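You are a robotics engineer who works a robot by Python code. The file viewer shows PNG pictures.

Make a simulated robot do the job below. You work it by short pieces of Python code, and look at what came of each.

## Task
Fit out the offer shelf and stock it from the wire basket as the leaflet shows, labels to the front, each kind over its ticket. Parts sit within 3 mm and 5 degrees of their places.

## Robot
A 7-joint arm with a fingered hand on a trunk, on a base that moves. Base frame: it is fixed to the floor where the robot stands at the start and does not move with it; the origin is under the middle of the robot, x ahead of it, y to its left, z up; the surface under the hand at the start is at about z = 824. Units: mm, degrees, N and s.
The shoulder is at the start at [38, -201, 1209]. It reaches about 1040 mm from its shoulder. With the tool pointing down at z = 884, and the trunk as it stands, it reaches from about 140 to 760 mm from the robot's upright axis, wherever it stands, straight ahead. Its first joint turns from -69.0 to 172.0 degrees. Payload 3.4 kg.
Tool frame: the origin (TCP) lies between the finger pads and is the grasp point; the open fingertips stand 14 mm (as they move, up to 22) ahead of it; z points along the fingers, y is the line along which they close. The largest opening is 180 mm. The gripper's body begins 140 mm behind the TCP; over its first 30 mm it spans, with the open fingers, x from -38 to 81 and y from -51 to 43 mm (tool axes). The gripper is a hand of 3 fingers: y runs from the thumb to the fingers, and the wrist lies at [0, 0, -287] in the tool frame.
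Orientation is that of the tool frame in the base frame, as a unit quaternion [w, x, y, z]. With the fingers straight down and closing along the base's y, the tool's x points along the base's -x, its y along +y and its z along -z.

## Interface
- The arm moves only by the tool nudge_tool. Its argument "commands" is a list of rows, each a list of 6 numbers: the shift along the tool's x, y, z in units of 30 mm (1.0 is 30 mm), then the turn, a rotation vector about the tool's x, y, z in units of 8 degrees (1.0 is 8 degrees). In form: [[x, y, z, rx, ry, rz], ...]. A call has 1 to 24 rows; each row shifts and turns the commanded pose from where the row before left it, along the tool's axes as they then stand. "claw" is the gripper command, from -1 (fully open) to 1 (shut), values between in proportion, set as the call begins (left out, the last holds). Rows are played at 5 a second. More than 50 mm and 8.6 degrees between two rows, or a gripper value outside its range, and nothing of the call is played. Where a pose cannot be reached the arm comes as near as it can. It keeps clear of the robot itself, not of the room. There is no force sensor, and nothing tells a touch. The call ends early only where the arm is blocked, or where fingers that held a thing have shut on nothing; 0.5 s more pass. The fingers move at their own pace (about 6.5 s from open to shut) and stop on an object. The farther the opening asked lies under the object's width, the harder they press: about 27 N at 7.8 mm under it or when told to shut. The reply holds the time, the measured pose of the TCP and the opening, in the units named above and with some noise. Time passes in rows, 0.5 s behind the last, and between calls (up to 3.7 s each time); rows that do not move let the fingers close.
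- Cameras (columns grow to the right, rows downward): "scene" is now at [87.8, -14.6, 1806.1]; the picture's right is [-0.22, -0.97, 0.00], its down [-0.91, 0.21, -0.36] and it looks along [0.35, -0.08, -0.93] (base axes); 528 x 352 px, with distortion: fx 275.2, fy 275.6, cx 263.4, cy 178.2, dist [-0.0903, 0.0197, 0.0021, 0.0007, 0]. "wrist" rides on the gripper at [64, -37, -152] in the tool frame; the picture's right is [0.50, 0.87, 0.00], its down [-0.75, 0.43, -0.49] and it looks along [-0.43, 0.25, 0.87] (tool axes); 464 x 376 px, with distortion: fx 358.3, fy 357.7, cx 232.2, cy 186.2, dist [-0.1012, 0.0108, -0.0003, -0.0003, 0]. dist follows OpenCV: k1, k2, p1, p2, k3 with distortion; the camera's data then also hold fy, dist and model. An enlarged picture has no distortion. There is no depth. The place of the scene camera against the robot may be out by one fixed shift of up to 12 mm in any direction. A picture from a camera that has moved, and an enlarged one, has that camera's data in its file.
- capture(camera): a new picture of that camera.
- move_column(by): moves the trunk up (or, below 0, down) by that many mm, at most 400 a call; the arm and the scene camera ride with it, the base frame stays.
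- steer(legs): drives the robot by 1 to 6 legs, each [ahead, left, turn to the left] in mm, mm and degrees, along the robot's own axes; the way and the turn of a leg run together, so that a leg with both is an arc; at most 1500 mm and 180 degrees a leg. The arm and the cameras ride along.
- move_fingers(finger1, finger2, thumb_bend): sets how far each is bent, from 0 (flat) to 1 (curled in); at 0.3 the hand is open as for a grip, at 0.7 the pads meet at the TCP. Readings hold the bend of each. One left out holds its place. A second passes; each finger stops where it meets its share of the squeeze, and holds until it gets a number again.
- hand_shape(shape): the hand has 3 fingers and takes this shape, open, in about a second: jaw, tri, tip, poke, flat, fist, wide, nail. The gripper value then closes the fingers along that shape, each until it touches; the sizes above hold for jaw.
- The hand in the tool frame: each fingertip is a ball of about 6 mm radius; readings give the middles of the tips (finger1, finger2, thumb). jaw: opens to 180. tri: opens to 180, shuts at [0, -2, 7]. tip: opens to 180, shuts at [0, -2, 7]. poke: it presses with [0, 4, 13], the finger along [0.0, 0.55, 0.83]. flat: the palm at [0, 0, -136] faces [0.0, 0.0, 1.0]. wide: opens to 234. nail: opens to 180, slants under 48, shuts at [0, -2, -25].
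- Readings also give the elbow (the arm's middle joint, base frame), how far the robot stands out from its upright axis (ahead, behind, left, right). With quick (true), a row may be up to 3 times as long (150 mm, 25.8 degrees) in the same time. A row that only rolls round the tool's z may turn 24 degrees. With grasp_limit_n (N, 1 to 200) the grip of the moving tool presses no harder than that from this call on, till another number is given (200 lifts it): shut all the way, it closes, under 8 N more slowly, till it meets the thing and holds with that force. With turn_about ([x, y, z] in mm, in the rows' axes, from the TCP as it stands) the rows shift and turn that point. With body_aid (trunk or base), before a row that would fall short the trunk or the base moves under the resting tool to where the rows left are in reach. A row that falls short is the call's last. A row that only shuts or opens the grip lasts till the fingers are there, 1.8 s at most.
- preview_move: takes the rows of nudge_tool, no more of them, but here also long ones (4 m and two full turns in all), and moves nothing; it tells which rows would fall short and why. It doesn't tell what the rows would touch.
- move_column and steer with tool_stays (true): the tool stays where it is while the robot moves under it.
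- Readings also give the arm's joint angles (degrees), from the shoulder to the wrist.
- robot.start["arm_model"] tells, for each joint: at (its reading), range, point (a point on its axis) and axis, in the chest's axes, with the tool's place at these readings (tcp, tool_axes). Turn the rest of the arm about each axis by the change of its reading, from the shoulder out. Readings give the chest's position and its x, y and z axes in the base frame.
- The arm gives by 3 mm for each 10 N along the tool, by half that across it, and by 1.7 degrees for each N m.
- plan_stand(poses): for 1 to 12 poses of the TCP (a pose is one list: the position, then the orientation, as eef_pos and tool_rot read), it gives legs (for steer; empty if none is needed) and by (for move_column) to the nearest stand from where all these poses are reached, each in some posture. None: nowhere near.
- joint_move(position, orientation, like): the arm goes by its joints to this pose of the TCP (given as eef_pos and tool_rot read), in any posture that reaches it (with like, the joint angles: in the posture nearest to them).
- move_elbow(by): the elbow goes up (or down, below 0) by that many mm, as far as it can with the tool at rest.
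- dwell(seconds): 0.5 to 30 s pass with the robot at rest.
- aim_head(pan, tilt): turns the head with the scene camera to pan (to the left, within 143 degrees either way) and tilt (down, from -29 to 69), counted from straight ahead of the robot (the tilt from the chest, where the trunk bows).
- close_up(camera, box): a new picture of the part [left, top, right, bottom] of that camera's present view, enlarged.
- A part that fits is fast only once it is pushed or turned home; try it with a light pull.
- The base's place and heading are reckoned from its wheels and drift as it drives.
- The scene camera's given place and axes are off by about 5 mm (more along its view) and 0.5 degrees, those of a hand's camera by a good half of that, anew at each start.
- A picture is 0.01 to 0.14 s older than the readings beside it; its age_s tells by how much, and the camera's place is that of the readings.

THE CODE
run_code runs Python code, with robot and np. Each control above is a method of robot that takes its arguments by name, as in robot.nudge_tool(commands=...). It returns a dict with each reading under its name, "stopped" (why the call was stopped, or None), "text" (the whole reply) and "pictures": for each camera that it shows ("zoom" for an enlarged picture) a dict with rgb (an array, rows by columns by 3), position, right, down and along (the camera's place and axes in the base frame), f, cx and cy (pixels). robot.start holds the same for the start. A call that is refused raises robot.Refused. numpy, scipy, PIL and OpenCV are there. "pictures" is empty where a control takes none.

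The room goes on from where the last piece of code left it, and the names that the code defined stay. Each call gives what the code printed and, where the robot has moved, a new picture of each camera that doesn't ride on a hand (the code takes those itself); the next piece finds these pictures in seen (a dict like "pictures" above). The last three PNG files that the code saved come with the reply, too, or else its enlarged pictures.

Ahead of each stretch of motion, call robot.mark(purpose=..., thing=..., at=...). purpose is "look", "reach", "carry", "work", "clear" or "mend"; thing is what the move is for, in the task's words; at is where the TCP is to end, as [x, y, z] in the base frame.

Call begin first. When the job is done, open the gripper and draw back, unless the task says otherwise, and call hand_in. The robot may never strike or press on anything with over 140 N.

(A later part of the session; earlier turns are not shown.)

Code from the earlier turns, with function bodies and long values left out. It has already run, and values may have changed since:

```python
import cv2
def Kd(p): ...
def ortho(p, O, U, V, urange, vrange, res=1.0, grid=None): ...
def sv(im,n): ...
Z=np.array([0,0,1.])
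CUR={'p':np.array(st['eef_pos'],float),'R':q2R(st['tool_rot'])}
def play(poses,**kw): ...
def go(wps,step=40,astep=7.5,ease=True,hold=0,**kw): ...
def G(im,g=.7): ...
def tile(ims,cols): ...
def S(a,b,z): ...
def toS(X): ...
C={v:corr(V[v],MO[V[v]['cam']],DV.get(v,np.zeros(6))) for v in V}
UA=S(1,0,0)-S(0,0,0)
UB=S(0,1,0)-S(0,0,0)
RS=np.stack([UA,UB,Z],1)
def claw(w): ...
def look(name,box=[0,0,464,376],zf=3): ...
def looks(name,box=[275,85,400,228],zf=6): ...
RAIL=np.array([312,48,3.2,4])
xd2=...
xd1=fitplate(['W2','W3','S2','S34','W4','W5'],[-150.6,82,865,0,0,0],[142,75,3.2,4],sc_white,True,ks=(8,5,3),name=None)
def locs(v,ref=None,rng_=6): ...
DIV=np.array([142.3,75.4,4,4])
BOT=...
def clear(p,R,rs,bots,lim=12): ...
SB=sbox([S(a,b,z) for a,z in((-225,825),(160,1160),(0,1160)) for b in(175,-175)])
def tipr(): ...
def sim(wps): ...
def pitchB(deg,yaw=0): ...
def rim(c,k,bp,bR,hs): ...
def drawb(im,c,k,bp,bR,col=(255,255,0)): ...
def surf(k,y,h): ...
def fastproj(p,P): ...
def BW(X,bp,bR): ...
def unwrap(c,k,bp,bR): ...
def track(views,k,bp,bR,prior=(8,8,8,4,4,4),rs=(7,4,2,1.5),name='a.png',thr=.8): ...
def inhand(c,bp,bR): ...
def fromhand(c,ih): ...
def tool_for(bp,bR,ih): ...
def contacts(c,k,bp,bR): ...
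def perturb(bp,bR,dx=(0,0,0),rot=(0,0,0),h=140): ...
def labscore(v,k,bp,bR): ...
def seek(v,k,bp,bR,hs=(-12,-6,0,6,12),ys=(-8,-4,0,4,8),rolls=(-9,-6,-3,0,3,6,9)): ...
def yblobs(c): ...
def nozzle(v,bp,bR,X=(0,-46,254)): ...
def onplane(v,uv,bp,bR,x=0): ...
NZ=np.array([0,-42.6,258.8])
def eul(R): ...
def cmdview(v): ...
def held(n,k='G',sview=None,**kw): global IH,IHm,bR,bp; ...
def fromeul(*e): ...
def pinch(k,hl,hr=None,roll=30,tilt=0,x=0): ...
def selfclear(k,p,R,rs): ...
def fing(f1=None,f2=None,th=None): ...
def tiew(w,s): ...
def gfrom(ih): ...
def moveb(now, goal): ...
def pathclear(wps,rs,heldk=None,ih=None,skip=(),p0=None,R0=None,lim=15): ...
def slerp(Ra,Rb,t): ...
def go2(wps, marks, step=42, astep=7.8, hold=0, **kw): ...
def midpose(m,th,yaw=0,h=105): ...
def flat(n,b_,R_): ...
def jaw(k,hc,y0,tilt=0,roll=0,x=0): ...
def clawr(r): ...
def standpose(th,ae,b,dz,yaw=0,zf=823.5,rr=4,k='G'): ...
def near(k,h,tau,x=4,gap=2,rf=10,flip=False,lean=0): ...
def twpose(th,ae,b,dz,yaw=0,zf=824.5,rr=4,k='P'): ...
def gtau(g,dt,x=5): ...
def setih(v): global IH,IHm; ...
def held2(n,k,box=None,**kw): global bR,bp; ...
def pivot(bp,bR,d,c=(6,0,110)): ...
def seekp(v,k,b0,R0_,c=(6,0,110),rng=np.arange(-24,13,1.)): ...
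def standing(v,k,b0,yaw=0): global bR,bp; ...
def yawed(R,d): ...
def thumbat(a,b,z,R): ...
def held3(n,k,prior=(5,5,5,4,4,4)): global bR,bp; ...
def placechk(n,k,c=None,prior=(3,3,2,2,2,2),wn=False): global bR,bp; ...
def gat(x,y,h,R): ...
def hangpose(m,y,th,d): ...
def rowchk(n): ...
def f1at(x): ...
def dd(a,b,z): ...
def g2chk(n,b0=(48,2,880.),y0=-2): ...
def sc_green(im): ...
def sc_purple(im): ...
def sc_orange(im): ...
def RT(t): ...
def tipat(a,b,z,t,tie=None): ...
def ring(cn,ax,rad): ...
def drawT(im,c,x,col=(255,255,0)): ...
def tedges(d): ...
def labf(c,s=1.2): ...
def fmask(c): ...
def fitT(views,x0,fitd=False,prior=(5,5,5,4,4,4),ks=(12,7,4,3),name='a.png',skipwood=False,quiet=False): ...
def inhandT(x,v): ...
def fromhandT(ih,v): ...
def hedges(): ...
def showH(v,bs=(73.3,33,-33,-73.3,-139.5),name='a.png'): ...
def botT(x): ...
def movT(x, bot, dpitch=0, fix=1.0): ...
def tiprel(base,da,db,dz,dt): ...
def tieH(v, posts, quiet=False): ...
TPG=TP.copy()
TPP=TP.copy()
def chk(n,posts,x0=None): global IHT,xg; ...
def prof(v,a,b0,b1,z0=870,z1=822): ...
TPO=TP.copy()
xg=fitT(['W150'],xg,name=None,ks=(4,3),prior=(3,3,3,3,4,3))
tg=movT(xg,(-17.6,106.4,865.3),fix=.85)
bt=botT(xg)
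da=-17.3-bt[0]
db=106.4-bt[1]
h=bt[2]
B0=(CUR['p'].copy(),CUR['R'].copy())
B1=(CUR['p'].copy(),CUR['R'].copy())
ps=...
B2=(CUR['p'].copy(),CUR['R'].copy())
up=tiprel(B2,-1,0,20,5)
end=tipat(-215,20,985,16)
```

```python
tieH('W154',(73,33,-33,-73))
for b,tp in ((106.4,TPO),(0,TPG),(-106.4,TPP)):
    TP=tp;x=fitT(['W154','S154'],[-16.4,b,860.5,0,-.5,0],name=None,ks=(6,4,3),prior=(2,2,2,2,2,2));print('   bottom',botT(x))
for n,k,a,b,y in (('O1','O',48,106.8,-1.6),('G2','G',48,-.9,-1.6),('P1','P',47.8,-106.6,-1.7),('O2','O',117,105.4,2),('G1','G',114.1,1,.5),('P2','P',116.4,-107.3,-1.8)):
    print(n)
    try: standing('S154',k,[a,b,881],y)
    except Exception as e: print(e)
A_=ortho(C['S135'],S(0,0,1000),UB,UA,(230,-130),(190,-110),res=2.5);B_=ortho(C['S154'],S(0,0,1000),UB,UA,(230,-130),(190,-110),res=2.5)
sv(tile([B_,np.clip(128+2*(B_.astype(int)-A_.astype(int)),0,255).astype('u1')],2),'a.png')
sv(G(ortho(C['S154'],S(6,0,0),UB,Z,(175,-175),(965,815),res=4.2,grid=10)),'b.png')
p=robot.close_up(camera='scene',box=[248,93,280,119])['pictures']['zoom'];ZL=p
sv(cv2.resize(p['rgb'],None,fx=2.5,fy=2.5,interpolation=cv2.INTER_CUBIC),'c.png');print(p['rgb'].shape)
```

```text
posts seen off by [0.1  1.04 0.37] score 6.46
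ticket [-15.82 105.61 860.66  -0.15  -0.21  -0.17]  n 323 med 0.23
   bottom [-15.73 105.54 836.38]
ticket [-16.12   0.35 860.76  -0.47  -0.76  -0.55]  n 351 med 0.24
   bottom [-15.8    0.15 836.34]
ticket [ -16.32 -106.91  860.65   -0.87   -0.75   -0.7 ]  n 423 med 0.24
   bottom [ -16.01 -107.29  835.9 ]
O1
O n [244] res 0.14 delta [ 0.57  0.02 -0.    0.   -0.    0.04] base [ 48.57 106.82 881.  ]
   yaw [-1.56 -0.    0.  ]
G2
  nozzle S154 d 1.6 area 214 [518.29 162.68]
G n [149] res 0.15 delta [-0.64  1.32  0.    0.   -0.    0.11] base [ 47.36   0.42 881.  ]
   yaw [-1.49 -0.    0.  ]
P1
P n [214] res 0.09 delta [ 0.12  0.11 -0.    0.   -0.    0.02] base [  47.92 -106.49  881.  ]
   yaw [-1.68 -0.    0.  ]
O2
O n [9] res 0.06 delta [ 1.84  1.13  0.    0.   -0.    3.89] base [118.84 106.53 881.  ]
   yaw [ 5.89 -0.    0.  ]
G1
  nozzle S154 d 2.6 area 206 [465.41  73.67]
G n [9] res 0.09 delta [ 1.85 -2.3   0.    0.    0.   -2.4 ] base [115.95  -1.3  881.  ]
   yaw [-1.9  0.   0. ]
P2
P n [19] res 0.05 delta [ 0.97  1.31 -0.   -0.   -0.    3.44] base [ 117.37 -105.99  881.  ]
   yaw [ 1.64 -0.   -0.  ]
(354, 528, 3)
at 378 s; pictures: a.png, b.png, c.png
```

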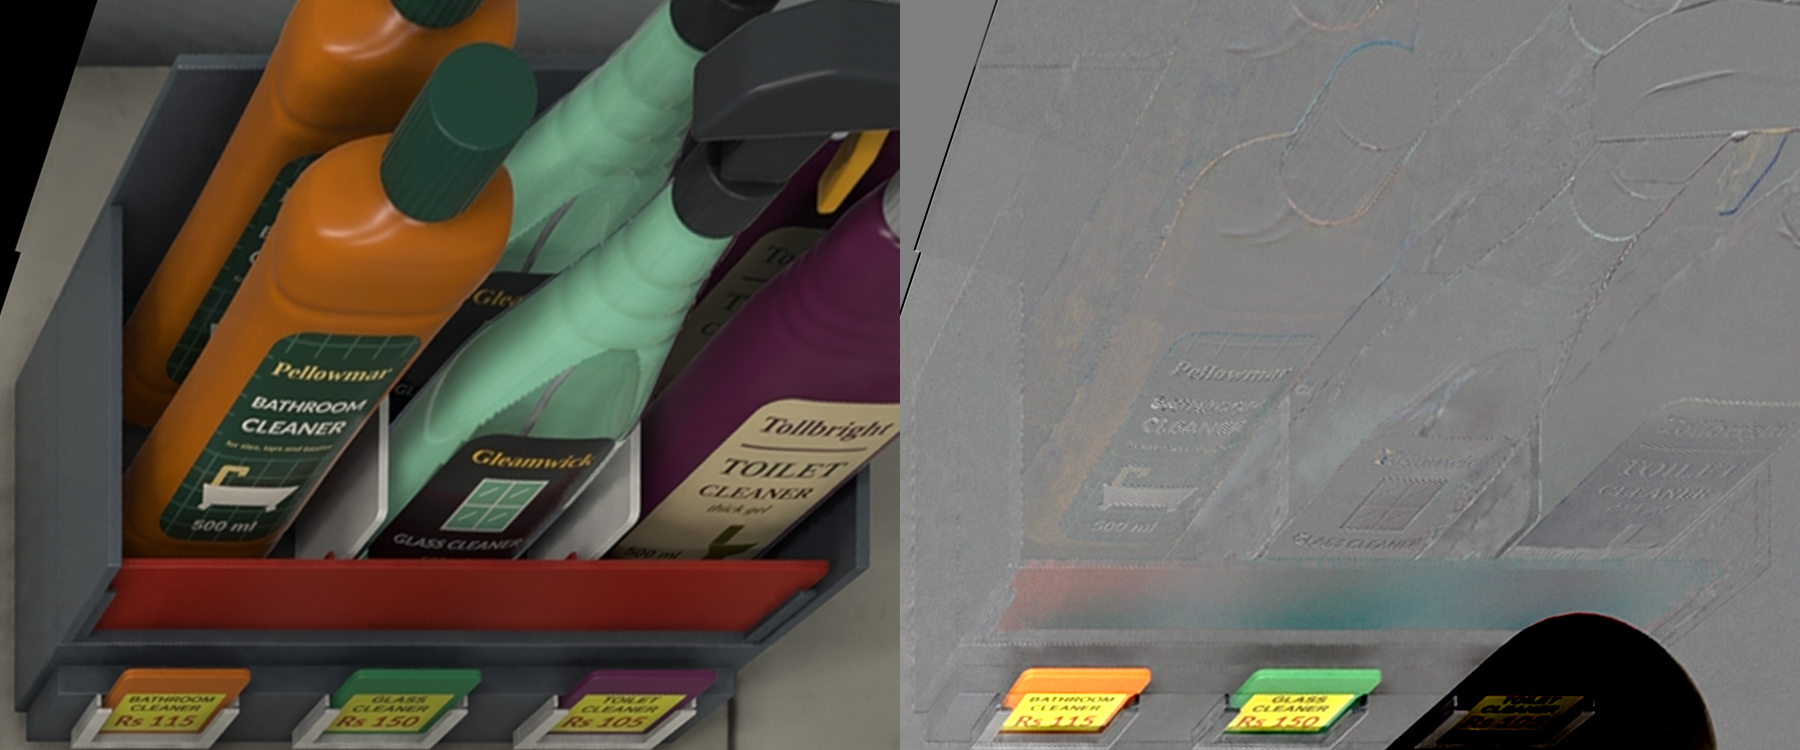

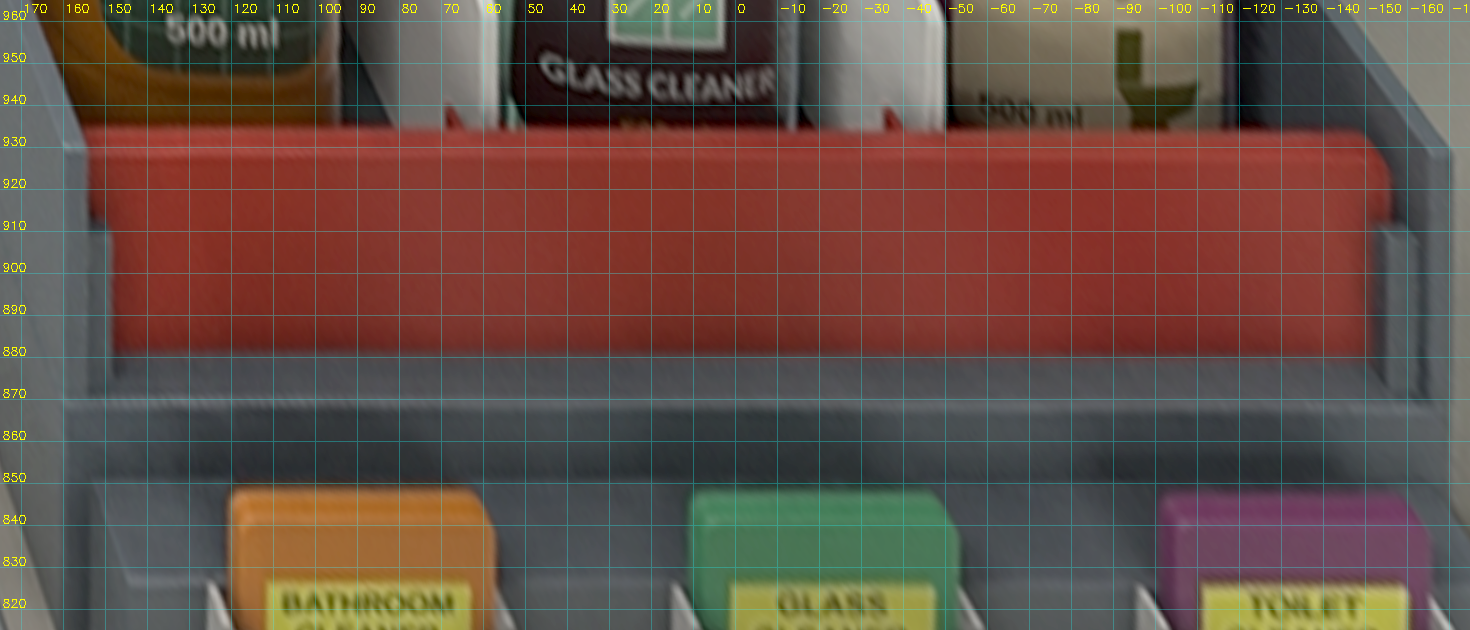

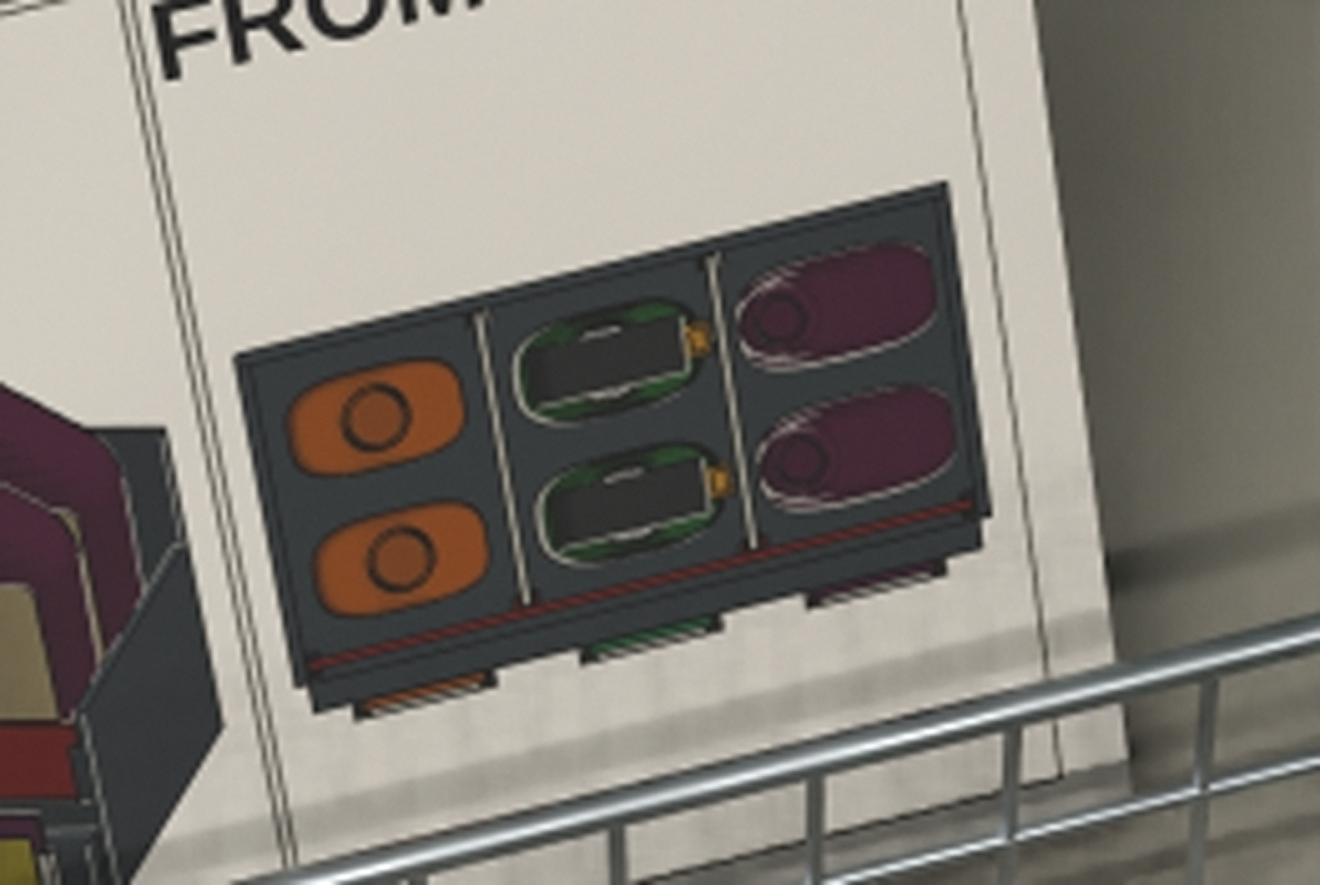

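```python
def shiftof(v1,v2,z,a1,a2,b,ha,hb,res=6,m=6):
    A=ortho(C[v1],S(a1,b,z),UB,UA,(hb,-hb),(ha,-ha),res=res);B=ortho(C[v2],S(a2,b,z),UB,UA,(hb+m,-hb-m),(ha+m,-ha-m),res=res)
    r=cv2.matchTemplate(B,A,cv2.TM_CCOEFF_NORMED);_,mx,_,(i,j)=cv2.minMaxLoc(r);return round(m-j/res,1),round(m-i/res,1),round(mx,2)
T=[]
for z,b in ((1124,106.4),(1147,-8),(1116,-95)):
    im=G(ortho(C['S154'],S(0,0,z),UB,UA,(b+50,b-50),(140,15),res=5.5,grid=10));T.append(im)
sv(tile(T,3),'a.png')
for v in ['S71','S85','S94','S107','S118','S127','S135']:
    print(v,'O2',shiftof(v,'S154',1124,116,116,106,22,22),'G1',shiftof(v,'S154',1147,116,116,-8,16,48),'P2',shiftof(v,'S154',1116,116,116,-95,12,18))
T=[G(ortho(C[v],S(0,0,1070),UB,UA,(175,55),(150,60),res=6,grid=10)) for v in ('S94','S154')]
sv(tile(T,2),'b.png')
for nm,a in (('G1',115),('G2',48)):
    b_=np.array([a,0,881.]);uv=nozzle('S154',b_,np.eye(3),NZ);print(nm,onplane('S154',uv,b_,np.eye(3)),NZ)
```

```text
S71 O2 (6.0, 6.0, 0.32) G1 (-0.3, 1.0, 1.0) P2 (-6.0, -6.0, 0.39)
S85 O2 (0.3, -0.3, 0.98) G1 (-0.3, 1.0, 1.0) P2 (-6.0, -5.5, 0.39)
S94 O2 (0.2, -0.2, 0.98) G1 (0.0, -0.2, 1.0) P2 (-0.5, 0.0, 0.96)
S107 O2 (0.2, -0.2, 0.99) G1 (0.0, -0.3, 1.0) P2 (-0.3, 0.0, 0.97)
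S118 O2 (0.0, 0.0, 1.0) G1 (0.0, 0.2, 1.0) P2 (0.2, -0.2, 1.0)
S127 O2 (-0.2, 0.2, 1.0) G1 (-0.2, 0.2, 1.0) P2 (-0.2, 0.2, 1.0)
S135 O2 (0.0, 0.0, 1.0) G1 (0.2, 0.0, 1.0) P2 (0.2, -0.2, 1.0)
  nozzle S154 d 1.7 area 206 [465.41  73.67]
G1 [  0.   -44.47 258.7 ] [  0.  -42.6 258.8]
  nozzle S154 d 3.0 area 214 [518.29 162.68]
G2 [  0.   -46.54 256.99] [  0.  -42.6 258.8]
at 378 s; pictures: a.png, b.png
```

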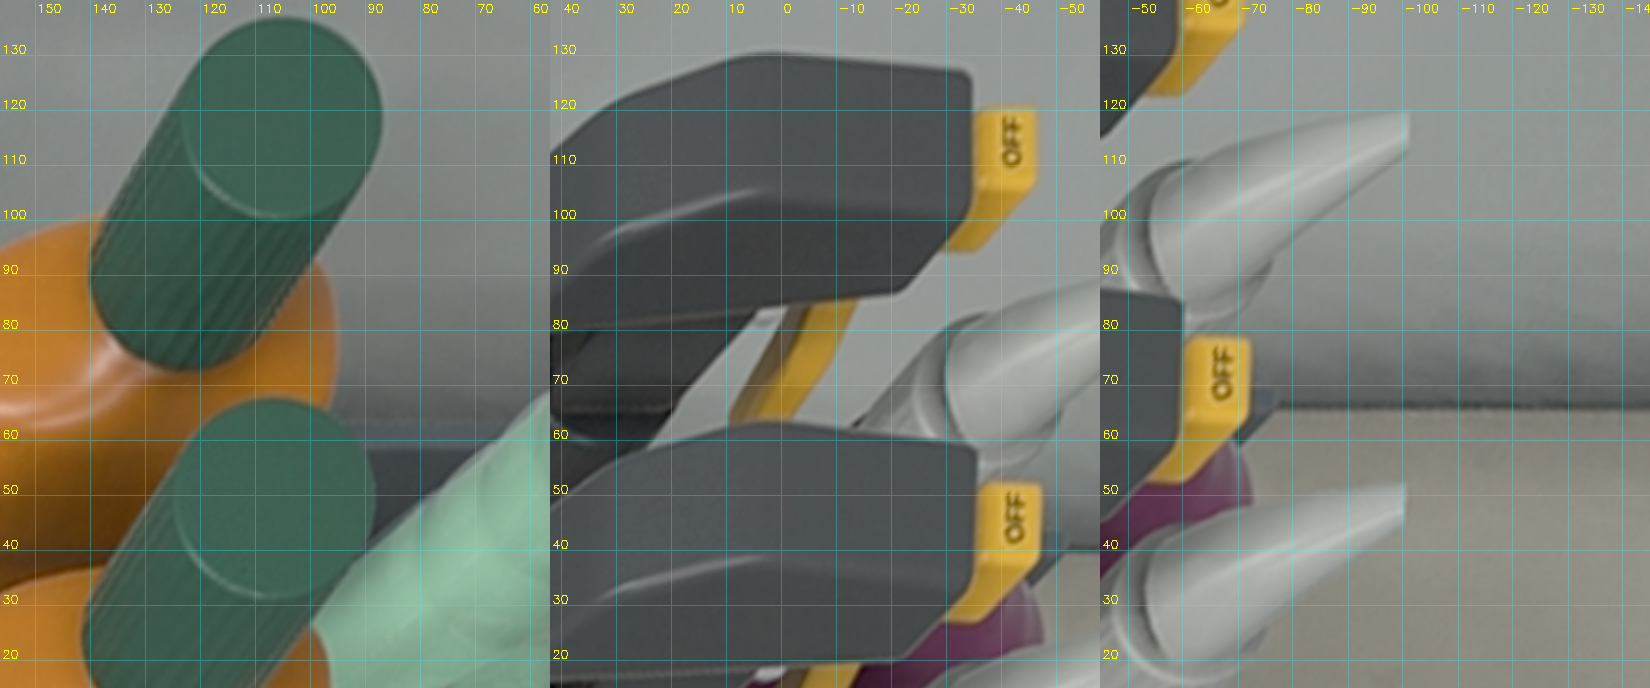

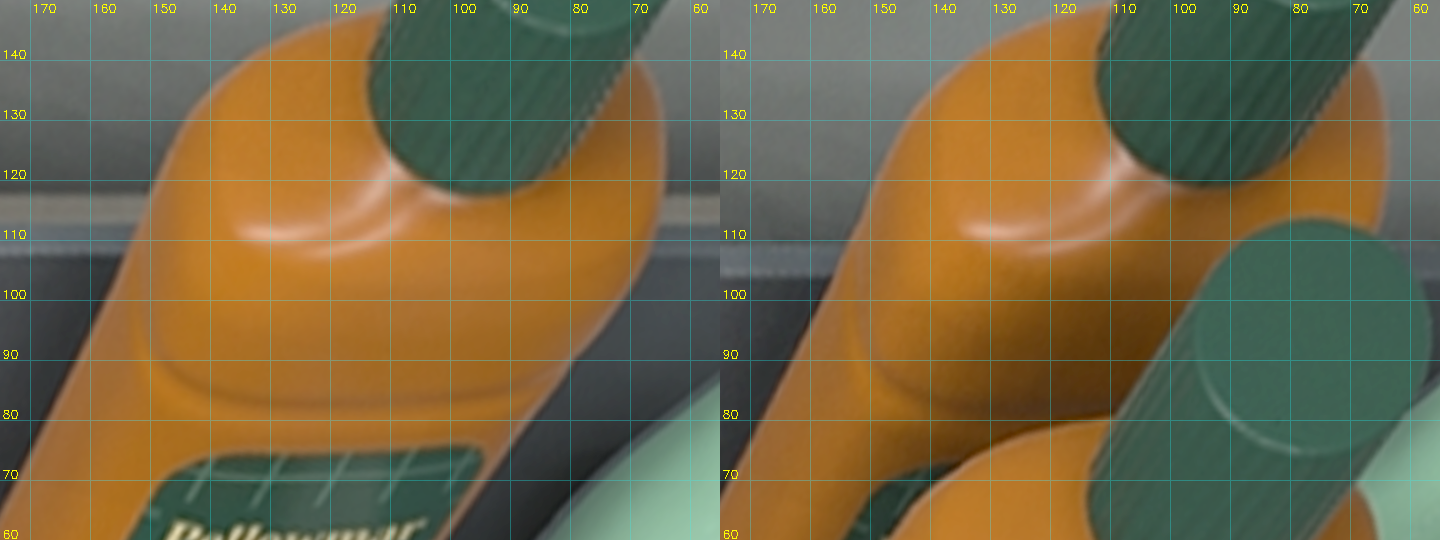

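Request:
hand_in()

```text
Handed in.
```

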